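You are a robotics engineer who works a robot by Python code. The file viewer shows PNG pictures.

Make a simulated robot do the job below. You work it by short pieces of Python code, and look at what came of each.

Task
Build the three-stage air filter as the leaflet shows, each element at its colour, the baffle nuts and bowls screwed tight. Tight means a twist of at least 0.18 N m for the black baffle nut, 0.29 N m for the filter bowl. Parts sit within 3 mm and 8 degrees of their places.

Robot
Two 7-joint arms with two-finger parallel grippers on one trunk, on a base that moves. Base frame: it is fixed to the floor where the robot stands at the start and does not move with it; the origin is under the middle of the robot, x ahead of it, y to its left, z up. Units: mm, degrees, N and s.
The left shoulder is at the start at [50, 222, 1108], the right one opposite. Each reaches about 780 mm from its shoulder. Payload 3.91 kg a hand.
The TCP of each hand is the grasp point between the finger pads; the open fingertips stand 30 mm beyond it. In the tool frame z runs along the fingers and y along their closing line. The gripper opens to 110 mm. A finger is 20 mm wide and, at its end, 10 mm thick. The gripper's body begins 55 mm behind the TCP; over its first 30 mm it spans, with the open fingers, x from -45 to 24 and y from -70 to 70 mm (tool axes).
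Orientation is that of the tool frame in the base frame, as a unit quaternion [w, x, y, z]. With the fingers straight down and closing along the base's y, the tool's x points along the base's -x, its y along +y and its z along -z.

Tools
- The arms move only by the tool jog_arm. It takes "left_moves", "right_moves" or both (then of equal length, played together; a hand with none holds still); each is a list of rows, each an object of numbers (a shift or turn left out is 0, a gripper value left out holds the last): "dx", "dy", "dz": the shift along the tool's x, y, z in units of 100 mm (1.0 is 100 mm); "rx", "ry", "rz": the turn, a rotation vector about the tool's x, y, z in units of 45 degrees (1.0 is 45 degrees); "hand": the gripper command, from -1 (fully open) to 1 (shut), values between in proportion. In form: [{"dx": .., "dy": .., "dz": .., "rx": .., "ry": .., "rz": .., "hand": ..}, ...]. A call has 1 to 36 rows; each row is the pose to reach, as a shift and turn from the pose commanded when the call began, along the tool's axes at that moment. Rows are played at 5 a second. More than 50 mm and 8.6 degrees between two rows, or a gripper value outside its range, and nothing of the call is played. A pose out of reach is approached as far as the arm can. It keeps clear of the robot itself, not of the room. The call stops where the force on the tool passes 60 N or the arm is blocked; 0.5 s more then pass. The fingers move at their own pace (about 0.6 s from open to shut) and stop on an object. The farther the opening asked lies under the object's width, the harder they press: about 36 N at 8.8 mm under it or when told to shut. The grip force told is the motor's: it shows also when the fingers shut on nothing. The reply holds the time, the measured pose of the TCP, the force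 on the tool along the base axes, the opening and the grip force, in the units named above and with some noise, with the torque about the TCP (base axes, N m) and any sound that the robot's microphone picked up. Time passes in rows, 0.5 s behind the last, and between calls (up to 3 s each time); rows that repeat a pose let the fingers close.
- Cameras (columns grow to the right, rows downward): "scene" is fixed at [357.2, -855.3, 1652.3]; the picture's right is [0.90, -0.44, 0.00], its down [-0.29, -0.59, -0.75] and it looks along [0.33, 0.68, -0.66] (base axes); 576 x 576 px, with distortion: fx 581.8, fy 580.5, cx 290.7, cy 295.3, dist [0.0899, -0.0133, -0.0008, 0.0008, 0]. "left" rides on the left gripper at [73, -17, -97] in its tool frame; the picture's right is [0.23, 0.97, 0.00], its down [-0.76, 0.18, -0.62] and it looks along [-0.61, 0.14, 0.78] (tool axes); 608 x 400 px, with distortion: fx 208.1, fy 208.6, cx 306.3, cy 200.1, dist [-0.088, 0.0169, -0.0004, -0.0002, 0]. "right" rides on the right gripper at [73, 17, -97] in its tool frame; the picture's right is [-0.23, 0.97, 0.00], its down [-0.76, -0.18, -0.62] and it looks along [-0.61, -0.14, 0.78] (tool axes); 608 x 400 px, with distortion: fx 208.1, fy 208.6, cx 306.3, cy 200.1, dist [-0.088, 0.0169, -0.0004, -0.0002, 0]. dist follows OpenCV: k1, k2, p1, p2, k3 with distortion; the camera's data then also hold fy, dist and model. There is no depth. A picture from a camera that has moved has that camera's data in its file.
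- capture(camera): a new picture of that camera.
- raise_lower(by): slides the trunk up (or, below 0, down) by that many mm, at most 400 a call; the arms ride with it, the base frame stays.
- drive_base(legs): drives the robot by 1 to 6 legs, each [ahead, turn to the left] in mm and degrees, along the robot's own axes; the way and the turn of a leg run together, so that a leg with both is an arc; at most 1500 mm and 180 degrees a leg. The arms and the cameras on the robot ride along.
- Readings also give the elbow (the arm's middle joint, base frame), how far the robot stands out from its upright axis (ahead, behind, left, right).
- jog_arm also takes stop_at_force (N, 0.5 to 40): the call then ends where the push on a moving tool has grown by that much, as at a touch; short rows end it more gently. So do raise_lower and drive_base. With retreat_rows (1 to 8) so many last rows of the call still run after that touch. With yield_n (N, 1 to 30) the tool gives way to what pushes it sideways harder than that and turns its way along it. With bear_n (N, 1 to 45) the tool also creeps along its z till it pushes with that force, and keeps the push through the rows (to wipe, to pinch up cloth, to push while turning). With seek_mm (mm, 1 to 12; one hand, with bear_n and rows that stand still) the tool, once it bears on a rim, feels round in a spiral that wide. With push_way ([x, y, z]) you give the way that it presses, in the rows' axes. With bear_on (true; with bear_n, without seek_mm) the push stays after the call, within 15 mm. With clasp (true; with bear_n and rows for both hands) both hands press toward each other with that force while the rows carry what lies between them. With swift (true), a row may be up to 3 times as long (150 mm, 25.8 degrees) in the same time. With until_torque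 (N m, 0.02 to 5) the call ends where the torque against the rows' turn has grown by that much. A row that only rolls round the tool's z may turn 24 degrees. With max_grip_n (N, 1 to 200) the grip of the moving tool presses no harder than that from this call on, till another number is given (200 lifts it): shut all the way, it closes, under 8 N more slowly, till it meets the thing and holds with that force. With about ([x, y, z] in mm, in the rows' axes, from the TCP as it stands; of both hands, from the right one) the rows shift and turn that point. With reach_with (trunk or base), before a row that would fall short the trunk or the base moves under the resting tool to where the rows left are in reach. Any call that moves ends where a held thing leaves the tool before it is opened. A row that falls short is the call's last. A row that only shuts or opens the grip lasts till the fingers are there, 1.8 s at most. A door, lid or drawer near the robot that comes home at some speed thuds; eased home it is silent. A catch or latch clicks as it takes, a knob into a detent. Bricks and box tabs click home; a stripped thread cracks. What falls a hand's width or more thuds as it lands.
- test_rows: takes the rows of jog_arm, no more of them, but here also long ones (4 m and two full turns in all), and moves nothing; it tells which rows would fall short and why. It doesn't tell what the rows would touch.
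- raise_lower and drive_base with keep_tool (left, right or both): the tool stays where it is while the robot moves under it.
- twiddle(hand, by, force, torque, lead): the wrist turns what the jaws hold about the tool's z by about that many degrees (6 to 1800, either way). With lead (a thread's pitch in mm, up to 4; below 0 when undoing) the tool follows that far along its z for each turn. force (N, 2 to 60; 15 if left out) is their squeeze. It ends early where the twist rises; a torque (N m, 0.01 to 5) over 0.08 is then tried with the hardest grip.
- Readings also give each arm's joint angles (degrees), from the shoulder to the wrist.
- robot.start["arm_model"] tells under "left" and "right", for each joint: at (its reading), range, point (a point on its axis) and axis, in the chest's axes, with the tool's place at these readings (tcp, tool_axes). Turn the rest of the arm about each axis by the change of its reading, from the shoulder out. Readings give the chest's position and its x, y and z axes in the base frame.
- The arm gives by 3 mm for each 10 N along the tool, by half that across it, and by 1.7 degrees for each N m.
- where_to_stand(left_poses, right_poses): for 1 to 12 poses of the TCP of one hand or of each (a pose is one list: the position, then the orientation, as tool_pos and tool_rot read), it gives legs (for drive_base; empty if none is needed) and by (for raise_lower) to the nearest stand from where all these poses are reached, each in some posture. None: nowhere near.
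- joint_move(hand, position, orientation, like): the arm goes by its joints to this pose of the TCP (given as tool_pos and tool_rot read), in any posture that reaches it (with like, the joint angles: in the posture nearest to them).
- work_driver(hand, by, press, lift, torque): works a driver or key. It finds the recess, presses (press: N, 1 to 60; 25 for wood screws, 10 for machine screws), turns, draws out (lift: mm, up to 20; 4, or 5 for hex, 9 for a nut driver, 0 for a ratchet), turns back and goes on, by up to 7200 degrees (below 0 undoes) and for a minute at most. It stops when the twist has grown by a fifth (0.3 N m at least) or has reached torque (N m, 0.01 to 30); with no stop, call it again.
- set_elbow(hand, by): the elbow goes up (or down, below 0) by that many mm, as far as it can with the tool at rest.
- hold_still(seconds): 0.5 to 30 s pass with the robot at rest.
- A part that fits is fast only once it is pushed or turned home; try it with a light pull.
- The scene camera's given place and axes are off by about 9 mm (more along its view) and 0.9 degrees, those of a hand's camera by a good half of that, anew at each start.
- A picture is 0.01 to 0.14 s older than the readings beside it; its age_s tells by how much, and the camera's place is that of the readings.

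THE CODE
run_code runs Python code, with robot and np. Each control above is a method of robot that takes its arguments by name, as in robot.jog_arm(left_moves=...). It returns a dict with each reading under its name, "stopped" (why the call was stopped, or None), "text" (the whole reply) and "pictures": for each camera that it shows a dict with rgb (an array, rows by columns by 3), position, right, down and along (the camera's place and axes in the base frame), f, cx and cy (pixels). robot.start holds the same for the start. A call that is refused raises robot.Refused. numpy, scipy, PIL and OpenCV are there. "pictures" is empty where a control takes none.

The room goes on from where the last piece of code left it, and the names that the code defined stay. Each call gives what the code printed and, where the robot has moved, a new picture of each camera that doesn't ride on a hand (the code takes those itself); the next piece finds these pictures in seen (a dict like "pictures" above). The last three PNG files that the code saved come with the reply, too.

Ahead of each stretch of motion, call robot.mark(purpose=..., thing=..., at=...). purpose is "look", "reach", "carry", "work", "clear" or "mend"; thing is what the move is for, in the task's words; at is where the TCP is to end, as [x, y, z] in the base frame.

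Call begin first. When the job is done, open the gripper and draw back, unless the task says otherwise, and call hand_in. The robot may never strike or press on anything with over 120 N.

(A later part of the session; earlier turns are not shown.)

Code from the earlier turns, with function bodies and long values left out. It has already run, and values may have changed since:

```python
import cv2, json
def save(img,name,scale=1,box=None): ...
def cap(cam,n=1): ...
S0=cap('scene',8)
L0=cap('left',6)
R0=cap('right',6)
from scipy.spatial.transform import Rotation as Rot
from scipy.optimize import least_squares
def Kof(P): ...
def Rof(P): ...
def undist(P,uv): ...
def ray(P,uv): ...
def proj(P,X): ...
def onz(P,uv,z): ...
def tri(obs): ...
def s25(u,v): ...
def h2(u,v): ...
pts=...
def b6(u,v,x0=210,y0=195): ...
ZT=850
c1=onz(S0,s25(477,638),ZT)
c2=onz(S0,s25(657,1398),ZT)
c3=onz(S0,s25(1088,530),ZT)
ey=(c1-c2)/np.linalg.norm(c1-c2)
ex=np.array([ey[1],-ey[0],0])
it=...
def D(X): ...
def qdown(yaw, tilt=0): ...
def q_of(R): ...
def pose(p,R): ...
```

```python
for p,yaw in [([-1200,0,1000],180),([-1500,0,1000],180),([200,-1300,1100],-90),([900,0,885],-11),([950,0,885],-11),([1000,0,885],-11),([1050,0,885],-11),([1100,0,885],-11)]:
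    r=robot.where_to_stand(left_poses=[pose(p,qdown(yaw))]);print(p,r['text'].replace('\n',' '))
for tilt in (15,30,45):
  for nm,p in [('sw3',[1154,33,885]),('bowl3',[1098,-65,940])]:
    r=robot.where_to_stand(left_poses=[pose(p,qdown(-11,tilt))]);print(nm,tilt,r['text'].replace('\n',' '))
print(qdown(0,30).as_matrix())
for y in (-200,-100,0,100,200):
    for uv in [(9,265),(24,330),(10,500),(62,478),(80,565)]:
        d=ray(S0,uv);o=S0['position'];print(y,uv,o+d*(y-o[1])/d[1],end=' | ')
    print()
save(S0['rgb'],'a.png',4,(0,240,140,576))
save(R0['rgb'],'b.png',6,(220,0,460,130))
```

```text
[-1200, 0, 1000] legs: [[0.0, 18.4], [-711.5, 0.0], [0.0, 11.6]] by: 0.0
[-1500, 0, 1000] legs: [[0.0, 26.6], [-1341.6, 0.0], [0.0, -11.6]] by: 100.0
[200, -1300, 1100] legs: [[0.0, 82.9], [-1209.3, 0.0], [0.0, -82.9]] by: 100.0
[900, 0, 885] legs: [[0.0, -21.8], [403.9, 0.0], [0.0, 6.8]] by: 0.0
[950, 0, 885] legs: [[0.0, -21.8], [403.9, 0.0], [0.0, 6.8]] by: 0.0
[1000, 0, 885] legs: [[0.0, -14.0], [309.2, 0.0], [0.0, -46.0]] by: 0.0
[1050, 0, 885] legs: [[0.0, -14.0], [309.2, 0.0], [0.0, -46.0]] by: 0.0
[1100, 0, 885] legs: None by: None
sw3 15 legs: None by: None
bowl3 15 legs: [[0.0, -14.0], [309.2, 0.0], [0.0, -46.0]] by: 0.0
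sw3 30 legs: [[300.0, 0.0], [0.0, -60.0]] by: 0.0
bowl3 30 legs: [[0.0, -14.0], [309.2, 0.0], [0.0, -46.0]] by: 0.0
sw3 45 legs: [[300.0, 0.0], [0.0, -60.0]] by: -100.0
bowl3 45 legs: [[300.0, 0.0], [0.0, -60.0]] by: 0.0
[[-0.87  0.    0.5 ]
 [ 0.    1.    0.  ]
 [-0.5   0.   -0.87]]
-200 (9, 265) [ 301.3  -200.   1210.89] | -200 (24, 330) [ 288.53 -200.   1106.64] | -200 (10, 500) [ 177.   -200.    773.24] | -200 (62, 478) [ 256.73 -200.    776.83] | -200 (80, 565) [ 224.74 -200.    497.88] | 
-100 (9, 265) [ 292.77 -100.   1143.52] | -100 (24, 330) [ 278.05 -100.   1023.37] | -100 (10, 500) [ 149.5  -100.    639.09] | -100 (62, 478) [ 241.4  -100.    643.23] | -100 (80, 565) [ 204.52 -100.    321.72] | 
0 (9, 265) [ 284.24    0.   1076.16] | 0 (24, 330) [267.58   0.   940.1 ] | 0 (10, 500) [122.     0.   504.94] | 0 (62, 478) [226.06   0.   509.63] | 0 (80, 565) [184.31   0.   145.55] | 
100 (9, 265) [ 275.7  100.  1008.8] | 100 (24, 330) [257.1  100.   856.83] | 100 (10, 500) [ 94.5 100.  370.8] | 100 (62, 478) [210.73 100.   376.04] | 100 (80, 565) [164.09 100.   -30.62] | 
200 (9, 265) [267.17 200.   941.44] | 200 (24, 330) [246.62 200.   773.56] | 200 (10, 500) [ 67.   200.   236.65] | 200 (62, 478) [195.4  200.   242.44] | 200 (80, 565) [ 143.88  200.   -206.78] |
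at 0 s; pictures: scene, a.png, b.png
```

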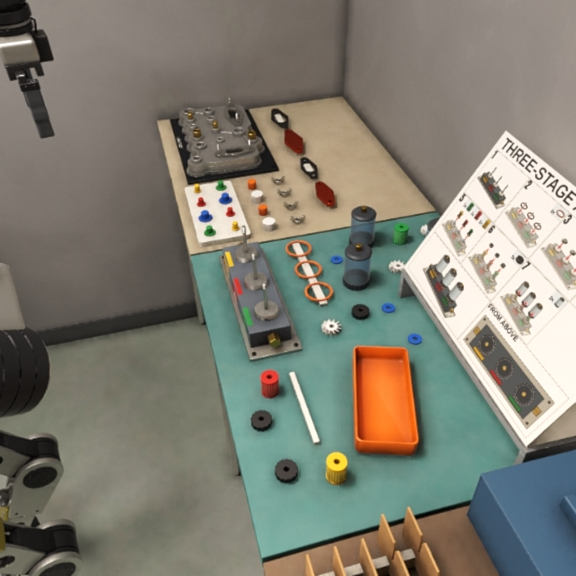

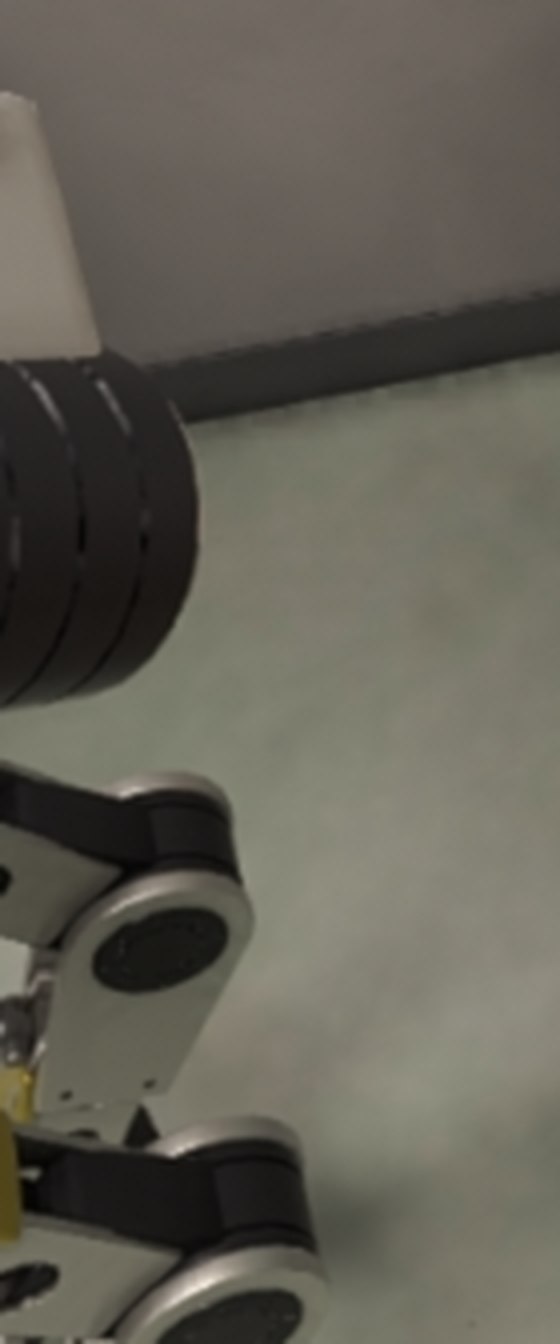

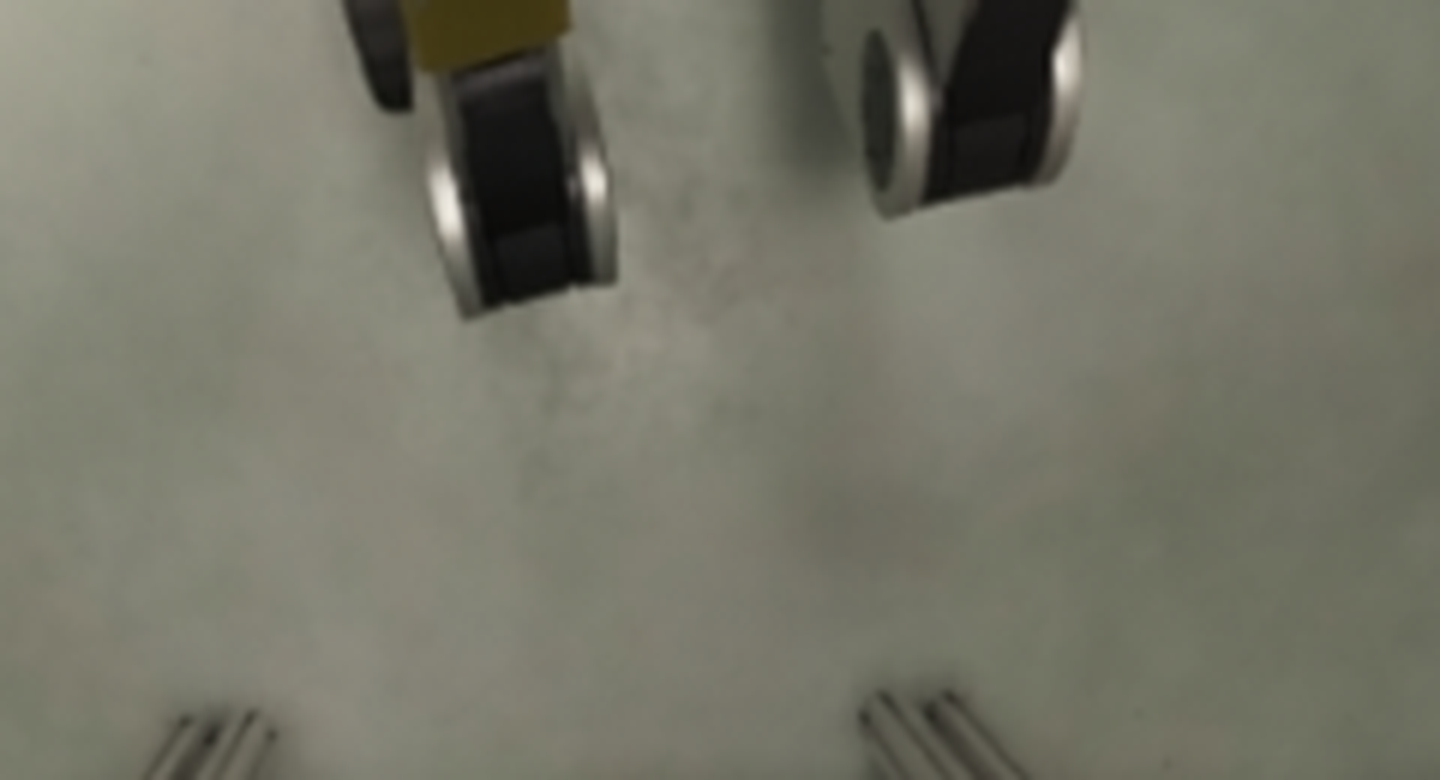

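```python
AM=robot.start['arm_model']
def fk(hand,q):
    m=AM[hand];R=np.eye(3);t=np.zeros(3);pts=[];axs=[]
    for i in range(7):
        a=np.array(m['axis'][i]);a=a/np.linalg.norm(a);p=np.array(m['point'][i])
        pts.append(R@p+t);axs.append(R@a)
        th=np.radians(q[i]-m['at'][i]);K=np.array([[0,-a[2],a[1]],[a[2],0,-a[0]],[-a[1],a[0],0]])
        Ri=np.eye(3)+np.sin(th)*K+(1-np.cos(th))*K@K
        t=R@(p-Ri@p)+t;R=R@Ri
    return R@np.array(m['tcp'])+t,R@np.array(m['tool_axes']).T,np.array(pts),np.array(axs)
def ik(hand,p,Rm,q0=None,margin=2,n=1,seed=0):
    m=AM[hand];lo=np.array(m['range'])[:,0]+margin;hi=np.array(m['range'])[:,1]-margin
    rng=np.random.default_rng(seed);best=None
    for k in range(n):
        q=np.clip(np.array(m['at'] if q0 is None else q0,float),lo,hi) if k==0 else rng.uniform(lo,hi)
        for it in range(80):
            P_,R_,pts,axs=fk(hand,q)
            e=np.r_[p-P_,200*Rot.from_matrix(Rm@R_.T).as_rotvec()]
            if np.linalg.norm(e)<0.3: break
            J=np.vstack([np.cross(axs,P_-pts).T,200*axs.T])
            free=np.ones(7,bool)
            for _ in range(3):
                Jf=J*free; dq=np.degrees(Jf.T@np.linalg.solve(Jf@Jf.T+400*np.eye(6),e))
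                bad=((q<=lo+1e-6)&(dq<0))|((q>=hi-1e-6)&(dq>0))
                if not bad.any():break
                free&=~bad
            s=max(1,np.abs(dq).max()/12);q=np.clip(q+dq/s,lo,hi)
        er=np.linalg.norm(e)
        if best is None or er<best[1]: best=(q,er)
        if er<0.5:break
    return best
# coarse bundle adjustment
def adj(P,x):
    Q=dict(P);R=Rot.from_rotvec(np.radians(x[3:6])).as_matrix()
    Q['position']=np.asarray(P['position'])+x[:3]
    for k in('right','down','along'):Q[k]=R@P[k]
    return Q
names=list(pts.keys());cams=[S0,L0,R0]
X0=np.array([tri(pts[k])[0] for k in names])
def res(x):
    cs=[adj(c,x[6*i:6*i+6]) for i,c in enumerate(cams)];X=x[18:].reshape(-1,3);r=[]
    for j,k in enumerate(names):
        for P,uv in pts[k]:
            i=[n for n,c in enumerate(cams) if c is P][0];r+=list((proj(cs[i],X[j])-uv)/0.6)
    r+=list(x[:3]/6)+list(x[3:6]/.55)+list(x[6:9]/3)+list(x[9:12]/.3)+list(x[12:15]/3)+list(x[15:18]/.3)
    zi=lambda k:X[names.index(k),2]
    r+=[(zi('corner')-zi('corner2'))/1,(zi('w1')-zi('corner')-3)/1,(zi('w2')-zi('w1'))/1,(zi('nutA')-zi('nutC'))/1,(zi('nutB')-zi('nutC'))/1,(zi('ring1')-zi('ring3'))/1]
    return np.array(r)
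s=least_squares(res,np.r_[np.zeros(18),X0.ravel()]);print(s.cost,s.x[:18].reshape(3,6))
for k,X in zip(names,s.x[18:].reshape(-1,3)):print(k,X)
Sa=adj(S0,s.x[:6]);La=adj(L0,s.x[6:12]);Ra=adj(R0,s.x[12:18])
for h in('left','right'):
    _,_,P_,_=fk(h,AM[h]['at']);print(np.linalg.norm(P_[3]-P_[1]),np.linalg.norm(P_[5]-P_[3]))
```

```text
10.678369779857993 [[-3.73 -1.63 -1.11 -0.27  1.12  0.37]
 [ 0.36  0.38 -2.19  0.31  0.25 -0.06]
 [ 0.57  0.02  2.47 -0.26 -0.24  0.09]]
nutA [ 549.36 -407.28  859.3 ]
nutB [ 552.33 -304.94  859.3 ]
yel [ 614.16 -445.39  888.61]
red [ 593.   -251.16  886.84]
w1 [876.37  18.13 850.51]
w2 [ 891.17 -165.24  850.85]
nutC [ 833.01 -153.56  859.43]
ring1 [814.14  83.81 859.28]
ring2 [799.84   8.52 858.74]
ring3 [785.45 -66.79 859.3 ]
bowl1top [874.37 -67.79 947.31]
corner [592.02 185.04 847.05]
corner2 [ 465.39 -509.18  846.87]
studY [682.77  66.04 969.53]
studR [665.89 -23.49 966.35]
298.26186481010274 288.6496145848804
298.2375395553015 288.73619447516444
at 0 s; pictures: none, as the robot has not moved
```

```python
ZT=847
c1=onz(Sa,s25(477,638),ZT);c2=onz(Sa,s25(657,1398),ZT)
ey=(c1-c2)/np.linalg.norm(c1-c2);ex=np.array([ey[1],-ey[0],0]);TH=np.degrees(np.arctan2(ex[1],ex[0]));print(c1,c2,TH)
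W={}
for k,(uv,h) in it.items():
    X=onz(Sa,uv,ZT+h);W[k]=X;print(k,X,D(X))
def T2B(d,a,z=0): return np.array([*(c1+d*ex+a*ey)[:2],z])
# leaflet corners
def reach_margin(hand,stand,p,zs=1108):
    x,y,h=stand;c,s_=np.cos(np.radians(h)),np.sin(np.radians(h));sy=222 if hand=='left' else -222
    sh=np.array([x+50*c-sy*s_,y+50*s_+sy*c,zs]);return np.linalg.norm(p+np.array([0,0,190])-sh)
keys=['ringY','ringG','sw1','sw2','sw3','w1','w2','w3','nutC','green','bowl1top','bowl2top','bowl3top','red','yel','nutA','nutB','bossY','bossG']
for d,a,h in [(-170,-300,0),(-170,-300,-20),(-200,-300,-35),(-220,-300,-45),(-220,-250,-45),(-250,-250,-60)]:
    st=(*T2B(d,a)[:2],TH+h);print('stand',d,a,h,np.array(st))
    for hand in('left','right'):
        print('  ',hand,' '.join('%s:%d'%(k,reach_margin(hand,st,W[k]+np.array([0,0,20 if 'boss' not in k else 110]))) for k in keys))
for p in ([900,0],[900,200],[880,400],[960,600],[800,-400],[800,-600],[950,-200],[1000,-100],[1000,200],[1050,300],[1100,500],[950,-400],[1000,-400]):
  for hand in('left','right'):
    r=robot.where_to_stand(**{hand+'_poses':[pose(p+[1000],qdown(-11))]})
    if r['legs']:
        x=y=h=0
        for l,t in r['legs']:
            x+=l*np.cos(np.radians(h));y+=l*np.sin(np.radians(h));h+=t
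        print(p,hand,round(x),round(y),D(np.array([x,y,ZT])),'rel head %.0f'%(h-TH),r['by'])
```

```text
[593.31 185.2  847.  ] [ 465.13 -509.33  847.  ] -10.456591122843523
ringY [814.03  83.14 859.  ] depth 236 along -60
ringR [799.85   7.77 859.  ] depth 235 along -137
ringG [786.38 -65.99 859.  ] depth 235 along -212
sw1 [ 760.37 -166.58  859.  ] depth 228 along -316
sw2 [977.31 -68.77 859.  ] depth 424 along -180
sw3 [1112.26   13.59  859.  ] depth 541 along -75
w1 [876.52  19.81 851.  ] depth 309 along -111
w2 [ 891.87 -164.51  851.  ] depth 357 along -290
w3 [ 889.21 -259.33  851.  ] depth 372 along -383
nutC [ 832.72 -154.86  861.  ] depth 297 along -291
green [1035.22   11.2   892.  ] depth 466 along -91
bowl1 [878.64 -62.96 852.  ] depth 326 along -192
bowl1top [864.84 -81.53 947.  ] depth 315 along -213
bowl2top [944.87  29.72 947.  ] depth 374 along -89
bowl3top [1059.24  -82.7   947.  ] depth 507 along -179
bossG [ 650.69 -109.36  902.  ] depth 110 along -279
bossR [668.85 -16.97 902.  ] depth 111 along -185
bossY [685.37  73.14 902.  ] depth 111 along -93
red [ 590.61 -255.58  892.  ] depth 77 along -434
yel [ 613.19 -447.17  892.  ] depth 134 along -618
nutA [ 549.34 -408.2   861.  ] depth 64 along -592
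nutB [ 552.08 -306.14  861.  ] depth 49 along -491
leafL [ 933.17 -146.69  847.  ] depth 394 along -265
leafR [ 873.38 -546.11  847.  ] depth 408 along -668
plate1 [ 590.24 -167.27  847.  ] depth 61 along -347
plate2 [ 688.34 -184.64  847.  ] depth 161 along -346
tray1 [ 756.15 -256.69  887.  ] depth 240 along -405
tray2 [ 836.33 -301.02  887.  ] depth 327 along -434
tray3 [ 742.33 -469.82  887.  ] depth 265 along -617
tray4 [ 659.8  -425.65  887.  ] depth 176 along -589
stand -170 -300 0 [371.68 -78.96 -10.46]
   left ringY:358 ringG:381 sw1:423 sw2:554 sw3:662 w1:432 w2:524 w3:580 nutC:469 green:586 bowl1top:458 bowl2top:496 bowl3top:636 red:407 yel:597 nutA:546 nutB:447 bossY:249 bossG:319
   right ringY:584 ringG:473 sw1:406 sw2:643 sw3:799 w1:595 w2:532 w3:512 nutC:478 green:727 bowl1top:536 bowl2top:658 bowl3top:716 red:216 yel:271 nutA:200 nutB:175 bossY:495 bossG:347
stand -170 -300 -20 [371.68 -78.96 -30.46]
   left ringY:289 ringG:303 sw1:346 sw2:477 sw3:590 w1:358 w2:445 w3:503 nutC:391 green:513 bowl1top:380 bowl2top:424 bowl3top:560 red:348 yel:541 nutA:497 nutB:395 bossY:184 bossG:250
   right ringY:637 ringG:537 sw1:477 sw2:713 sw3:867 w1:656 w2:605 w3:589 nutC:550 green:794 bowl1top:603 bowl2top:721 bowl3top:787 red:291 yel:345 nutA:274 nutB:252 bossY:540 bossG:406
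stand -200 -300 -35 [342.18 -73.52 -45.46]
   left ringY:283 ringG:277 sw1:312 sw2:458 sw3:579 w1:345 w2:416 w3:470 nutC:360 green:501 bowl1top:356 bowl2top:412 bowl3top:541 red:307 yel:499 nutA:456 nutB:355 bossY:178 bossG:215
   right ringY:690 ringG:602 sw1:551 sw2:784 sw3:936 w1:718 w2:681 w3:671 nutC:624 green:861 bowl1top:673 bowl2top:784 bowl3top:861 red:371 yel:434 nutA:361 nutB:337 bossY:583 bossG:468
stand -220 -300 -45 [322.51 -69.89 -55.46]
   left ringY:291 ringG:268 sw1:292 sw2:453 sw3:579 w1:346 w2:403 w3:451 nutC:345 green:501 bowl1top:348 bowl2top:414 bowl3top:536 red:276 yel:468 nutA:424 nutB:323 bossY:187 bossG:194
   right ringY:722 ringG:642 sw1:597 sw2:827 sw3:977 w1:755 w2:728 w3:723 nutC:670 green:902 bowl1top:715 bowl2top:822 bowl3top:905 red:423 yel:492 nutA:419 nutB:392 bossY:610 bossG:508
stand -220 -250 -45 [331.59 -20.72 -55.46]
   left ringY:274 ringG:278 sw1:319 sw2:456 sw3:573 w1:339 w2:419 w3:476 nutC:365 green:495 bowl1top:356 bowl2top:406 bowl3top:539 red:323 yel:516 nutA:473 nutB:372 bossY:171 bossG:224
   right ringY:693 ringG:622 sw1:584 sw2:809 sw3:957 w1:731 w2:716 w3:717 nutC:657 green:880 bowl1top:697 bowl2top:799 bowl3top:889 red:419 yel:507 nutA:434 nutB:394 bossY:579 bossG:489
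stand -250 -250 -60 [302.08 -15.27 -70.46]
   left ringY:297 ringG:272 sw1:295 sw2:458 sw3:585 w1:351 w2:407 w3:454 nutC:349 green:507 bowl1top:352 bowl2top:420 bowl3top:541 red:274 yel:466 nutA:422 nutB:321 bossY:193 bossG:196
   right ringY:738 ringG:681 sw1:652 sw2:871 sw3:1014 w1:784 w2:784 w3:790 nutC:724 green:937 bowl1top:758 bowl2top:853 bowl3top:952 red:495 yel:591 nutA:518 nutB:475 bossY:619 bossG:549
[900, 0] left 375 -150 depth -154 along -369 rel head -5 0.0
[900, 0] right 300 225 depth -296 along -14 rel head 40 0.0
[900, 200] left 375 -150 depth -154 along -369 rel head -5 0.0
[900, 200] right 300 300 depth -309 along 60 rel head 40 0.0
[880, 400] left 300 225 depth -296 along -14 rel head -20 0.0
[880, 400] right 375 525 depth -277 along 295 rel head 10 0.0
[960, 600] left 375 450 depth -263 along 221 rel head -20 0.0
[960, 600] right 450 600 depth -216 along 382 rel head 25 0.0
[800, -400] left 225 -225 depth -288 along -470 rel head -50 0.0
[800, -400] right 300 -75 depth -241 along -309 rel head 10 0.0
[800, -600] left 150 -525 depth -307 along -779 rel head -50 0.0
[800, -600] right 375 -150 depth -154 along -369 rel head 10 0.0
[950, -200] left 300 -150 depth -228 along -383 rel head -50 0.0
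[950, -200] right 300 0 depth -255 along -235 rel head 70 0.0
[1000, -100] left 300 -150 depth -228 along -383 rel head -50 100.0
[1000, -100] right 300 0 depth -255 along -235 rel head 70 100.0
[1000, 200] left 300 225 depth -296 along -14 rel head -50 100.0
[1000, 200] right 450 525 depth -203 along 308 rel head 25 0.0
[1050, 300] left 375 450 depth -263 along 221 rel head -80 0.0
[1050, 300] right 450 525 depth -203 along 308 rel head 40 0.0
[1100, 500] left 450 525 depth -203 along 308 rel head -50 0.0
[1100, 500] right 450 525 depth -203 along 308 rel head 70 0.0
[950, -400] left 300 -150 depth -228 along -383 rel head -80 100.0
[950, -400] right 300 -150 depth -228 along -383 rel head 70 100.0
[1000, -400] left 300 -150 depth -228 along -383 rel head -80 100.0
[1000, -400] right 300 -150 depth -228 along -383 rel head 70 100.0
at 0 s; pictures: scene
```

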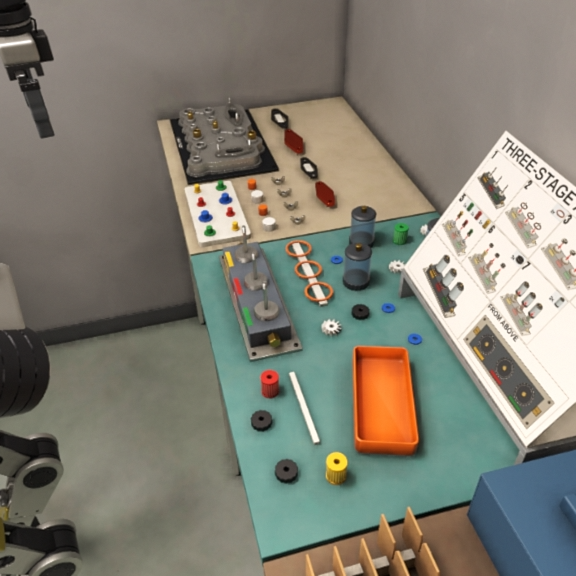

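```python
ps=[robot.capture(camera='left')['pictures']['left'] for i in range(12)]
print(np.mean([p['position'] for p in ps],0),np.std([p['position'] for p in ps],0),np.degrees(np.std([p['along'] for p in ps],0)))
print(np.abs(ps[0]['rgb'].astype(float)-ps[1]['rgb']).mean())
def tochest(st,zs,p,R):
    Rz=Rot.from_euler('z',st[2],degrees=True).as_matrix()
    return Rz.T@(p-np.array([st[0],st[1],zs])),Rz.T@R.as_matrix()
def feas(hand,st,zs,p,R,n=4):
    pc,Rc=tochest(st,zs,np.array(p,float),R);return ik(hand,pc,Rc,n=n)
import time;t0=time.time()
for d,a,h in [(-160,-330,-5),(-165,-330,0)]:
  st=(*T2B(d,a)[:2],TH+h)
  for zs in (1030,1108,1200):
    print('stand',d,a,h,zs)
    for hand in ('left','right'):
      for k in('bossY','bossR','bossG'):
        out=[]
        for z in(920,1010,1090):
            q,e=feas(hand,st,zs,[*W[k][:2],z],qdown(TH-(60 if hand=='left' else -30)))
            out.append('%s e%.0f'%(np.round(q).astype(int),e))
        print('  ',hand,k,*out)
print(time.time()-t0)
```

```text
[ 309.8  109.7 1362.3] [0. 0. 0.] [0. 0. 0.]
4.057889254385965
stand -160 -330 -5 1030
   left bossY [ 115   78  -94  142  -69   99 -170] e8 [ 130   73  -89  134  -53  108 -168] e0 [ 150   65 -100  122  -43  113 -170] e4
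   left bossR [ 119   55  -98  142  -67   87 -150] e0 [ 128   53  -88  132  -51   97 -153] e0 [ 134   49  -83  120  -43  107 -154] e0
   left bossG [ 119   31  -98  132  -67   79 -137] e0 [ 127   32  -88  124  -52   90 -143] e0 [ 133   30  -83  112  -44  100 -146] e0
   right bossY [ 107  -21  -87   80  -76   79 -109] e56 [ 135  -21  -95   74  -44   73 -123] e52 [ 145  -21  -94   64  -35   81 -129] e53
   right bossR [ 104  -17  -85   88  -77   91 -109] e0 [ 113  -18  -76   80  -69  100 -112] e0 [ 122  -20  -69   68  -64  108 -117] e0
   right bossG [ 100    0  -82  109  -78   94 -105] e0 [ 109   -1  -73  101  -67  102 -108] e0 [ 118   -3  -67   90  -61  110 -112] e0
stand -160 -330 -5 1108
   left bossY [  71   77  -69  142  -87   96 -170] e19 [ 121   78  -97  142  -67   99 -170] e5 [ 130   73  -89  134  -53  109 -168] e0
   left bossR [ 108   52 -108  142  -84   80 -148] e10 [ 120   55  -97  141  -65   88 -150] e0 [ 128   53  -88  132  -51   98 -153] e0
   left bossG [ 111   28 -108  135  -82   72 -132] e0 [ 120   31  -96  132  -64   81 -138] e0 [ 127   32  -88  124  -52   90 -143] e0
   right bossY [  98  -21  -97   84  -82   72 -108] e58 [ 109  -21  -86   80  -74   80 -110] e56 [ 135  -21  -95   73  -44   73 -123] e52
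   right bossR [  96  -18  -93   90  -85   85 -107] e0 [ 105  -17  -84   87  -76   92 -109] e0 [ 114  -18  -76   80  -69  100 -112] e0
   right bossG [  92    0  -91  111  -88   88 -104] e0 [ 102    0  -81  108  -76   95 -106] e0 [ 110   -1  -73  101  -67  102 -108] e0
stand -160 -330 -5 1200
   left bossY [  97   76 -123  142 -109   73 -167] e5 [  74   77  -73  142  -88   95 -170] e19 [ 115   78  -94  142  -69   99 -170] e8
   left bossR [  98   49 -123  141 -108   69 -141] e0 [ 108   52 -109  142  -85   79 -148] e10 [ 119   55  -98  142  -67   87 -150] e0
   left bossG [ 100   24 -120  132 -101   65 -127] e0 [ 111   28 -109  135  -83   71 -132] e0 [ 119   31  -98  132  -67   79 -137] e0
   right bossY [  63  -21  -88   79 -116   89 -113] e55 [  98  -21  -97   84  -83   72 -108] e58 [ 107  -21  -87   80  -76   79 -109] e56
   right bossR [  85  -19 -103   87  -94   78 -107] e0 [  95  -18  -94   90  -85   85 -107] e0 [ 104  -17  -85   88  -77   91 -109] e0
   right bossG [  83   -1 -102  108 -101   81 -105] e0 [  92    0  -92  111  -88   88 -104] e0 [ 100    0  -82  109  -78   94 -105] e0
stand -165 -330 0 1030
   left bossY [ 107   71  -88  140  -72   98 -170] e0 [ 122   66  -84  130  -56  107 -170] e0 [ 136   60  -87  119  -47  113 -170] e7
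   left bossR [ 117   48  -98  137  -69   86 -153] e0 [ 125   47  -88  128  -54   96 -157] e0 [ 132   43  -83  116  -45  106 -159] e0
   left bossG [ 118   26  -97  128  -67   79 -142] e0 [ 125   27  -88  119  -54   90 -147] e0 [ 132   25  -83  108  -46  100 -151] e0
   right bossY [ 104  -21  -86   77  -78   85 -109] e36 [ 130  -21  -93   70  -49   80 -120] e34 [ 141  -21  -94   60  -38   86 -127] e39
   right bossR [ 103  -12  -85   91  -77   92 -106] e0 [ 112  -13  -76   84  -69  100 -109] e0 [ 121  -15  -70   72  -64  108 -113] e0
   right bossG [ 100    5  -82  112  -78   94 -102] e0 [ 109    4  -73  104  -67  102 -105] e0 [ 117    2  -67   93  -60  110 -108] e0
stand -165 -330 0 1108
   left bossY [ 101   72 -101  142  -88   87 -170] e2 [ 110   70  -87  139  -70   99 -170] e0 [ 122   66  -84  130  -56  107 -170] e0
   left bossR [ 109   47 -108  140  -85   77 -150] e0 [ 118   48  -96  136  -66   87 -154] e0 [ 126   47  -88  128  -54   97 -157] e0
   left bossG [ 110   23 -107  130  -81   72 -137] e0 [ 119   26  -96  127  -65   81 -143] e0 [ 125   27  -88  119  -54   90 -147] e0
   right bossY [  97  -21  -96   80  -83   77 -107] e38 [ 106  -21  -85   77  -76   85 -109] e36 [ 131  -21  -94   70  -49   80 -120] e35
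   right bossR [  95  -13  -93   93  -86   86 -104] e0 [ 104  -12  -84   91  -76   93 -106] e0 [ 112  -13  -76   83  -69  100 -109] e0
   right bossG [  92    5  -91  114  -89   89 -101] e0 [ 101    5  -81  111  -76   95 -103] e0 [ 109    4  -73  104  -67  102 -105] e0
stand -165 -330 0 1200
   left bossY [  97   68 -122  139 -107   72 -167] e0 [ 102   72 -103  142  -89   86 -170] e2 [ 107   71  -88  140  -72   98 -170] e0
   left bossR [  98   43 -121  136 -105   69 -145] e0 [ 108   47 -109  140  -86   77 -149] e0 [ 117   48  -98  137  -69   86 -153] e0
   left bossG [ 100   19 -119  127  -99   64 -132] e0 [ 110   23 -107  130  -82   71 -137] e0 [ 118   26  -97  128  -67   79 -142] e0
   right bossY [  64  -21  -87   76 -116   91 -112] e37 [  97  -21  -96   80  -83   77 -107] e38 [ 104  -21  -86   77  -78   85 -109] e36
   right bossR [  84  -14 -103   91  -96   79 -104] e0 [  94  -13  -93   93  -86   86 -104] e0 [ 103  -12  -85   91  -77   92 -106] e0
   right bossG [  82    4 -101  111 -102   82 -102] e0 [  92    5  -91  114  -89   88 -101] e0 [ 100    5  -82  112  -78   94 -102] e0
7.979112386703491
at 0 s; pictures: none, as the robot has not moved
```

```python
VIEWS=[]
def snap(cam,tag,r,n=6):
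    P=cap(cam,n);P['tag']=tag;P['cam']=cam
    if cam!='scene':
        P['tp']=np.array(r[cam+'_tool_pos']);P['tq']=np.array(r[cam+'_tool_rot']);P['gw']=r[cam+'_grip_width']
    VIEWS.append(P);return P
for P,c in((L0,'left'),(R0,'right')):
    P['tag']='start';P['cam']=c;P['tp']=np.array(robot.start[c+'_tool_pos']);P['tq']=np.array(robot.start[c+'_tool_rot']);P['gw']=109.8;VIEWS.append(P)
robot.mark(purpose='reach',thing='O-rings on the bench',at=[775,-30,1264])
r=robot.drive_base(legs=[[190,-2]]);print(r['text'])
L1=snap('left','d1',r);R1=snap('right','d1',r);S1=cap('scene',4)
save(L1['rgb'],'l.png',2.5); save(R1['rgb'],'r.png',2.5);save(S1['rgb'],'s.png',2.5)
```

```text
t: 1.8
left_tool_pos: [572.0, 108.9, 1264.2]
left_tool_rot: [0.0, 0.016, 1.0, -0.001]
left_force: [-0.8, 0.3, -0.1]
left_moment: [-0.02, -0.01, -0.02]
left_grip_width: 109.8
left_grip_force: 0.1
left_joint angles: [140.1, 25.1, -96.6, 74.5, -48.2, 115.2, -123.5]
left_elbow: [424.6, 318.5, 1321.1]
right_tool_pos: [420.9, -153.5, 1177.6]
right_tool_rot: [0.001, 0.018, 1.0, 0.0]
right_force: [0.1, 0.1, -0.2]
right_moment: [0.01, -0.02, 0.03]
right_grip_width: 109.8
right_grip_force: 0.0
right_joint angles: [118.8, 38.7, -61.1, 118.5, -43.3, 115.2, -83.1]
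right_elbow: [431.1, -407.6, 1231.5]
trunk travel left (down, up): [-350.0, 132.0]
robot x, y, heading: [182.6, -2.9, -2.1]
stands out: [431.0, 293.0, 397.0, 464.0]
chest position: [184.2, -4.3, 1108.4]
chest axes: [[0.9994, -0.0348, -0.0003], [0.0348, 0.9994, 0.0], [0.0003, -0.0001, 1.0]]
at 2 s; pictures: scene, l.png, r.png, s.png
```

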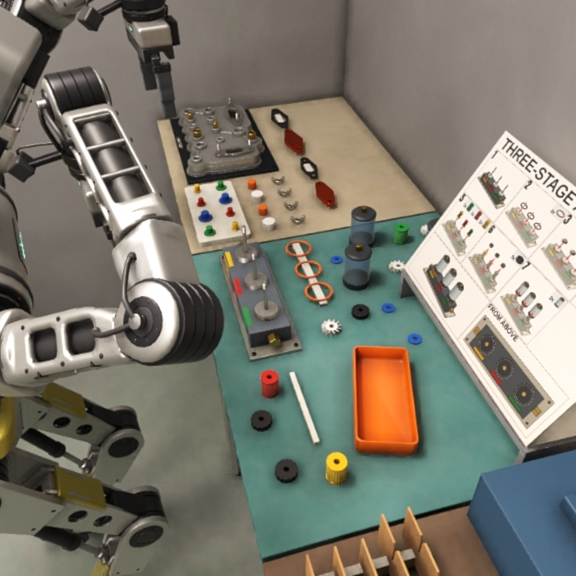

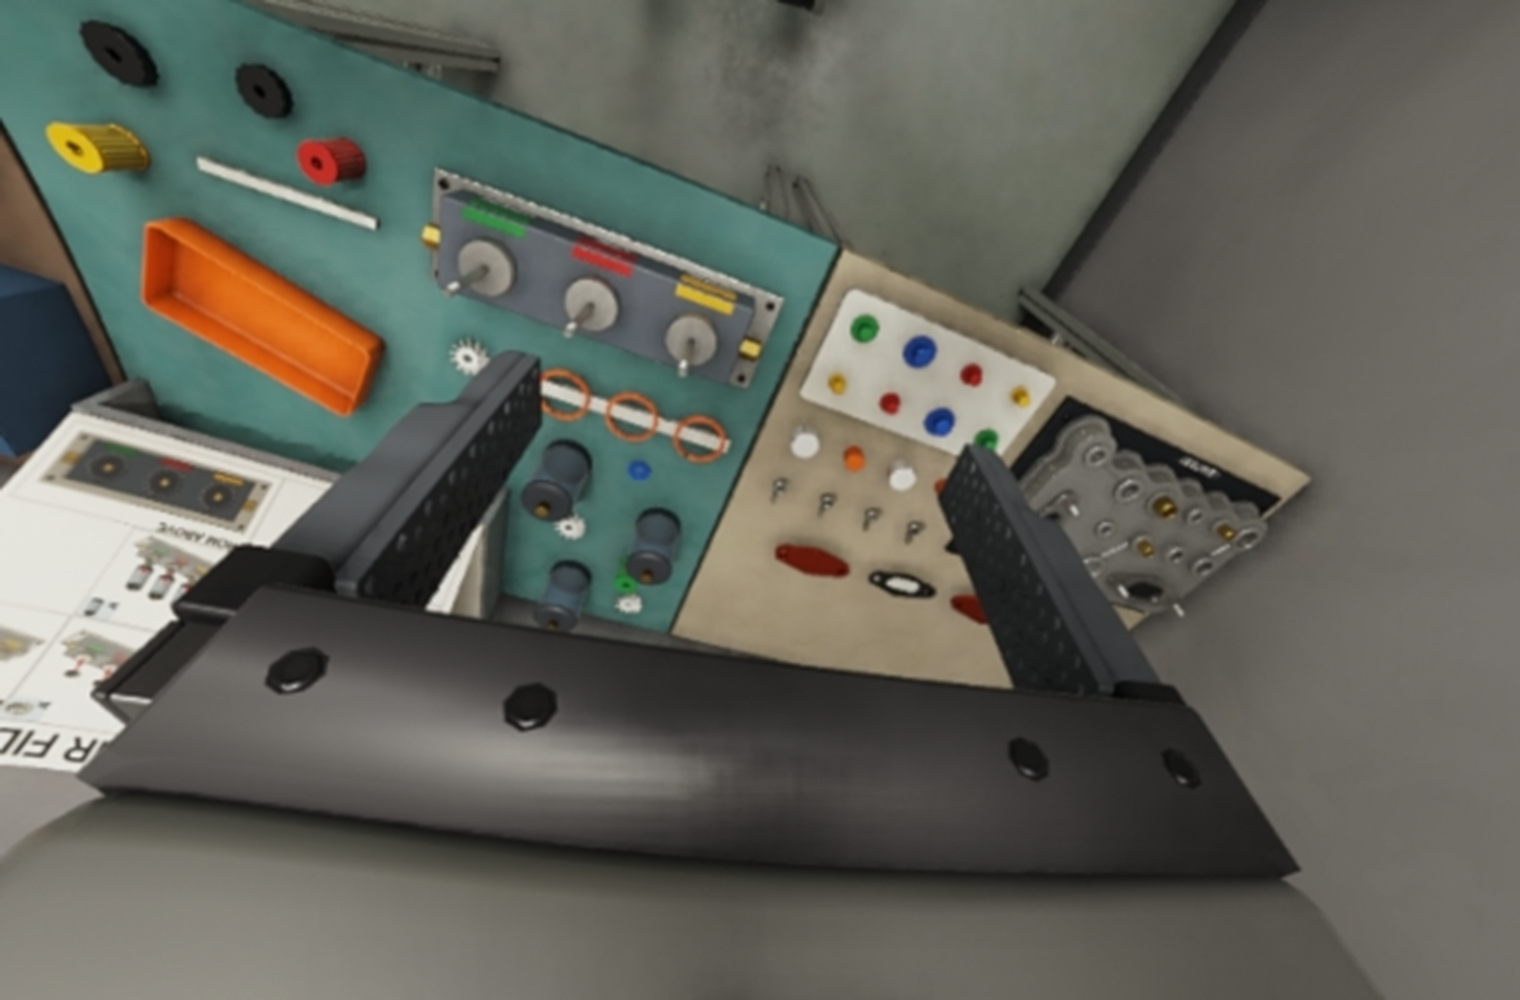

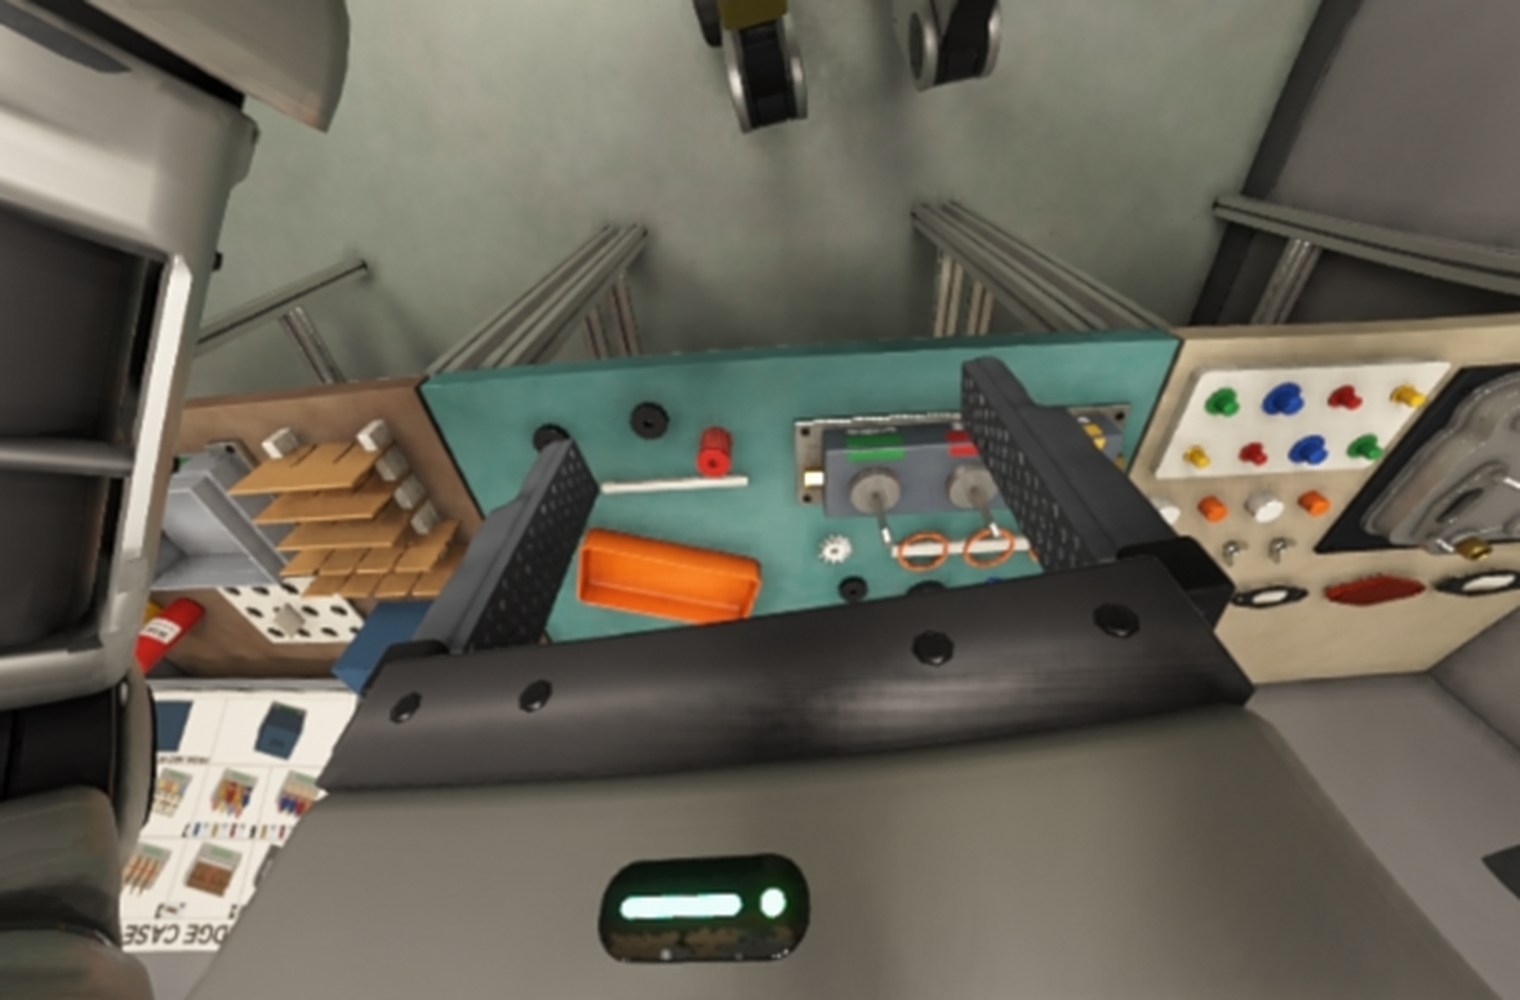

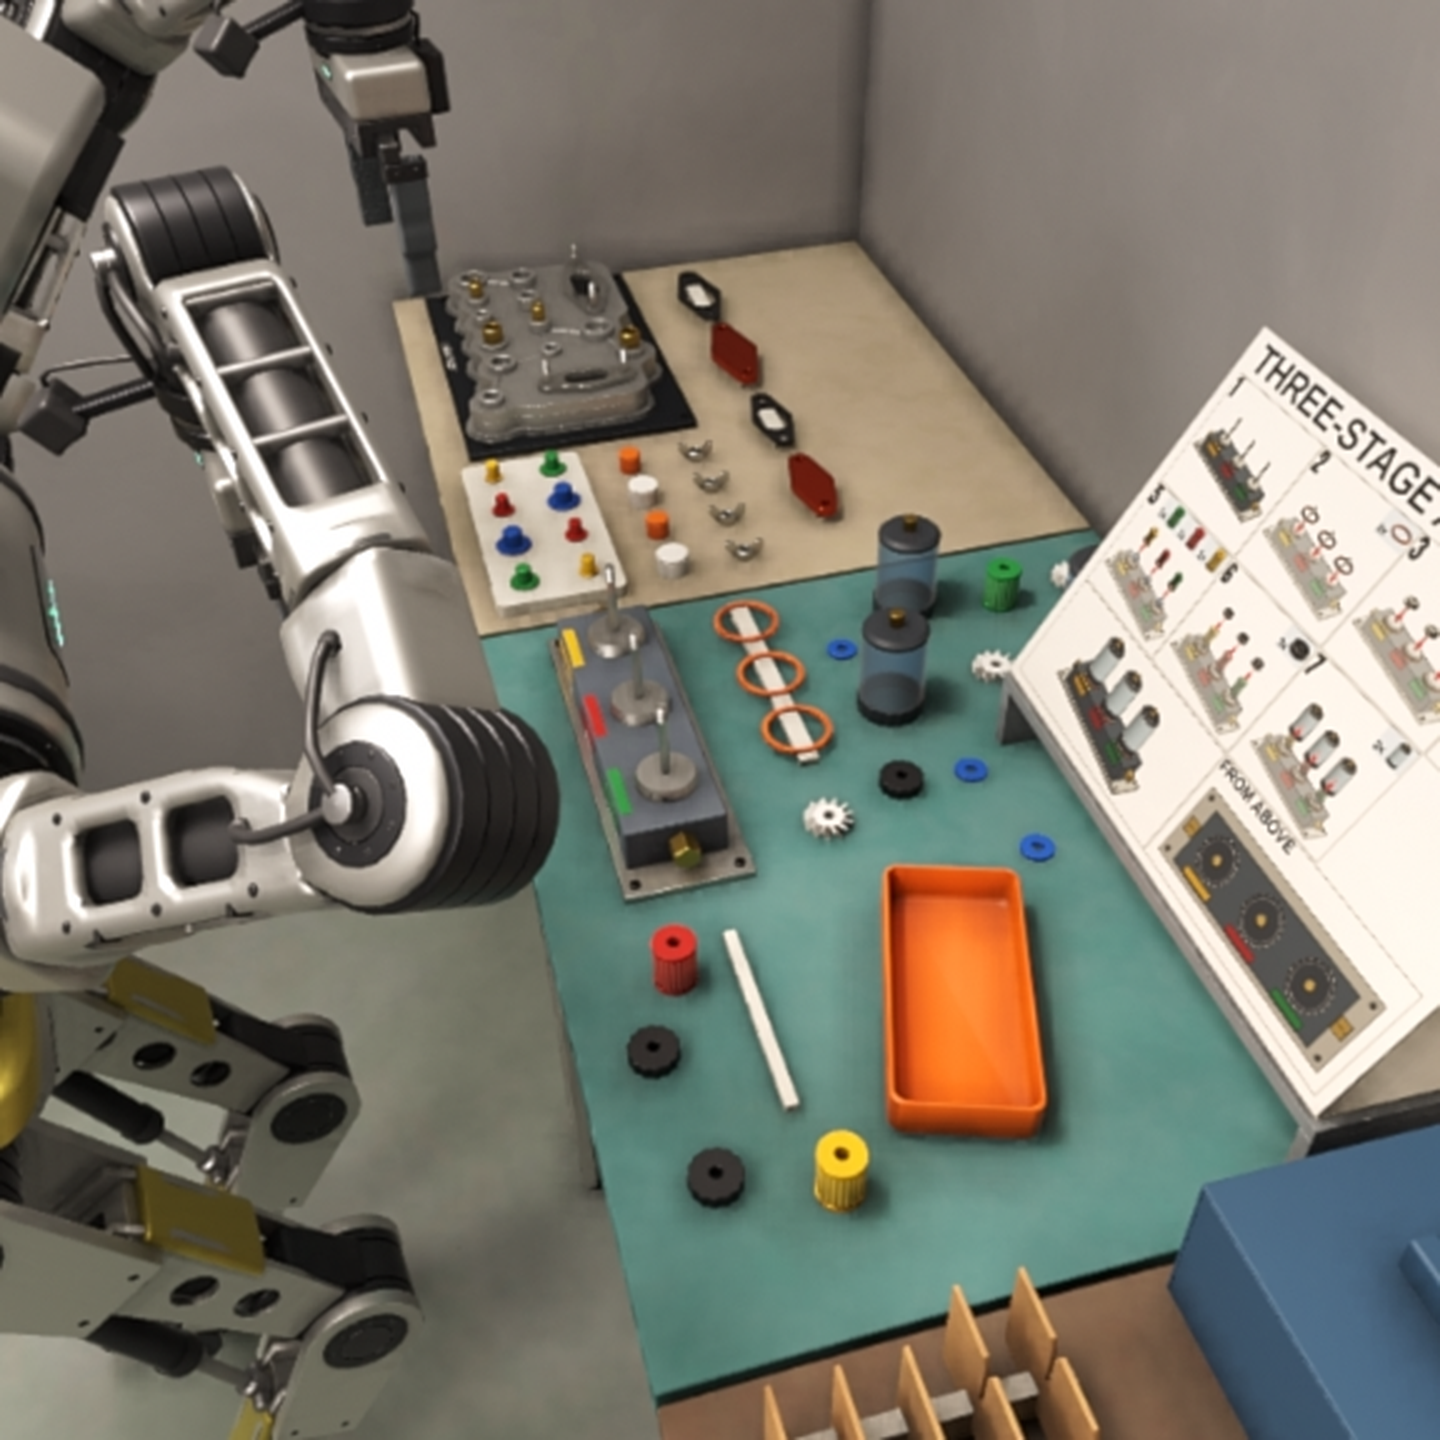

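```python
S1a=adj(S1,s.x[:6]);R1a=adj(R1,s.x[12:18]);L1a=adj(L1,s.x[6:12])
def h25(u,v): return ((u+.5)/2.5-.5,(v+.5)/2.5-.5)
def rob(X,st=(184,-4,-2.0)):
    return Rot.from_euler('z',-st[2],degrees=True).apply(np.asarray(X)-[st[0],st[1],0])
for nm,uv in [('chest',(66,600)),('hip',(42,1040)),('thighL',(205,1000)),('thighR',(262,1225))]:
    d=ray(S1a,s25(*uv));o=S1a['position']
    print(nm,[rob(o+d*(y-o[1])/d[1]).round() for y in(-150,-75,0,75,150)])
for nm,a,b in [('kneeR right cap',(365,1338),(735,75)),('kneeL right cap',(307,1114),(921,45))]:
    X,e=tri([(S1a,s25(*a)),(R1a,h25(*b))]);print(nm,rob(X),e)
for uv in [(745,130),(806,118),(920,88),(990,75),(1000,30)]:
    print(uv,rob(onz(R1a,h25(*uv),380)))
for uv in [(914,213),(935,205),(953,203),(646,232),(610,228)]:
    X=onz(R1a,h25(*uv),0);print(X,D(X))
for uv in [(768,168),(782,172),(797,180)]:
    X=onz(L1a,h25(*uv),0);print(X,D(X))
save(R1['rgb'],'a.png',6,(240,0,480,150))
save(L1['rgb'],'b.png',8,(160,130,330,270))
save(S1['rgb'],'c.png',7,(60,0,200,130))
```

```text
chest [array([ 130., -142., 1202.]), array([ 123.,  -67., 1155.]), array([ 116.,    8., 1107.]), array([ 108.,   83., 1059.]), array([ 101.,  158., 1012.])]
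hip [array([  24., -145.,  894.]), array([  6., -71., 814.]), array([-13.,   4., 733.]), array([-31.,  78., 653.]), array([-50., 152., 573.])]
thighL [array([ 119., -142.,  878.]), array([111., -67., 796.]), array([102.,   8., 714.]), array([ 94.,  82., 632.]), array([ 85., 157., 550.])]
thighR [array([  99., -143.,  613.]), array([ 88., -68., 503.]), array([ 77.,   7., 393.]), array([ 66.,  81., 283.]), array([ 56., 156., 173.])]
kneeR right cap [ 135.2  -158.74  424.8 ] [6.4, 6.4]
kneeL right cap [144.97  82.13 430.39] [4.1, 4.1]
(745, 130) [ 194.31 -163.54  380.  ]
(806, 118) [199.38 -74.5  380.  ]
(920, 88) [197.05  89.27 380.  ]
(990, 75) [200.71 187.34 380.  ]
(1000, 30) [151.99 201.17 380.  ]
[629.66 129.04   0.  ] depth 46 along -49
[624.22 176.64   0.  ] depth 32 along -3
[629.48 216.37   0.  ] depth 30 along 37
[ 512.98 -464.67    0.  ] depth 39 along -654
[ 481.98 -540.56    0.  ] depth 22 along -734
[610.82 130.24   0.  ] depth 27 along -51
[612.6  163.05   0.  ] depth 23 along -18
[621.88 200.19   0.  ] depth 25 along 20
at 2 s; pictures: a.png, b.png, c.png
```

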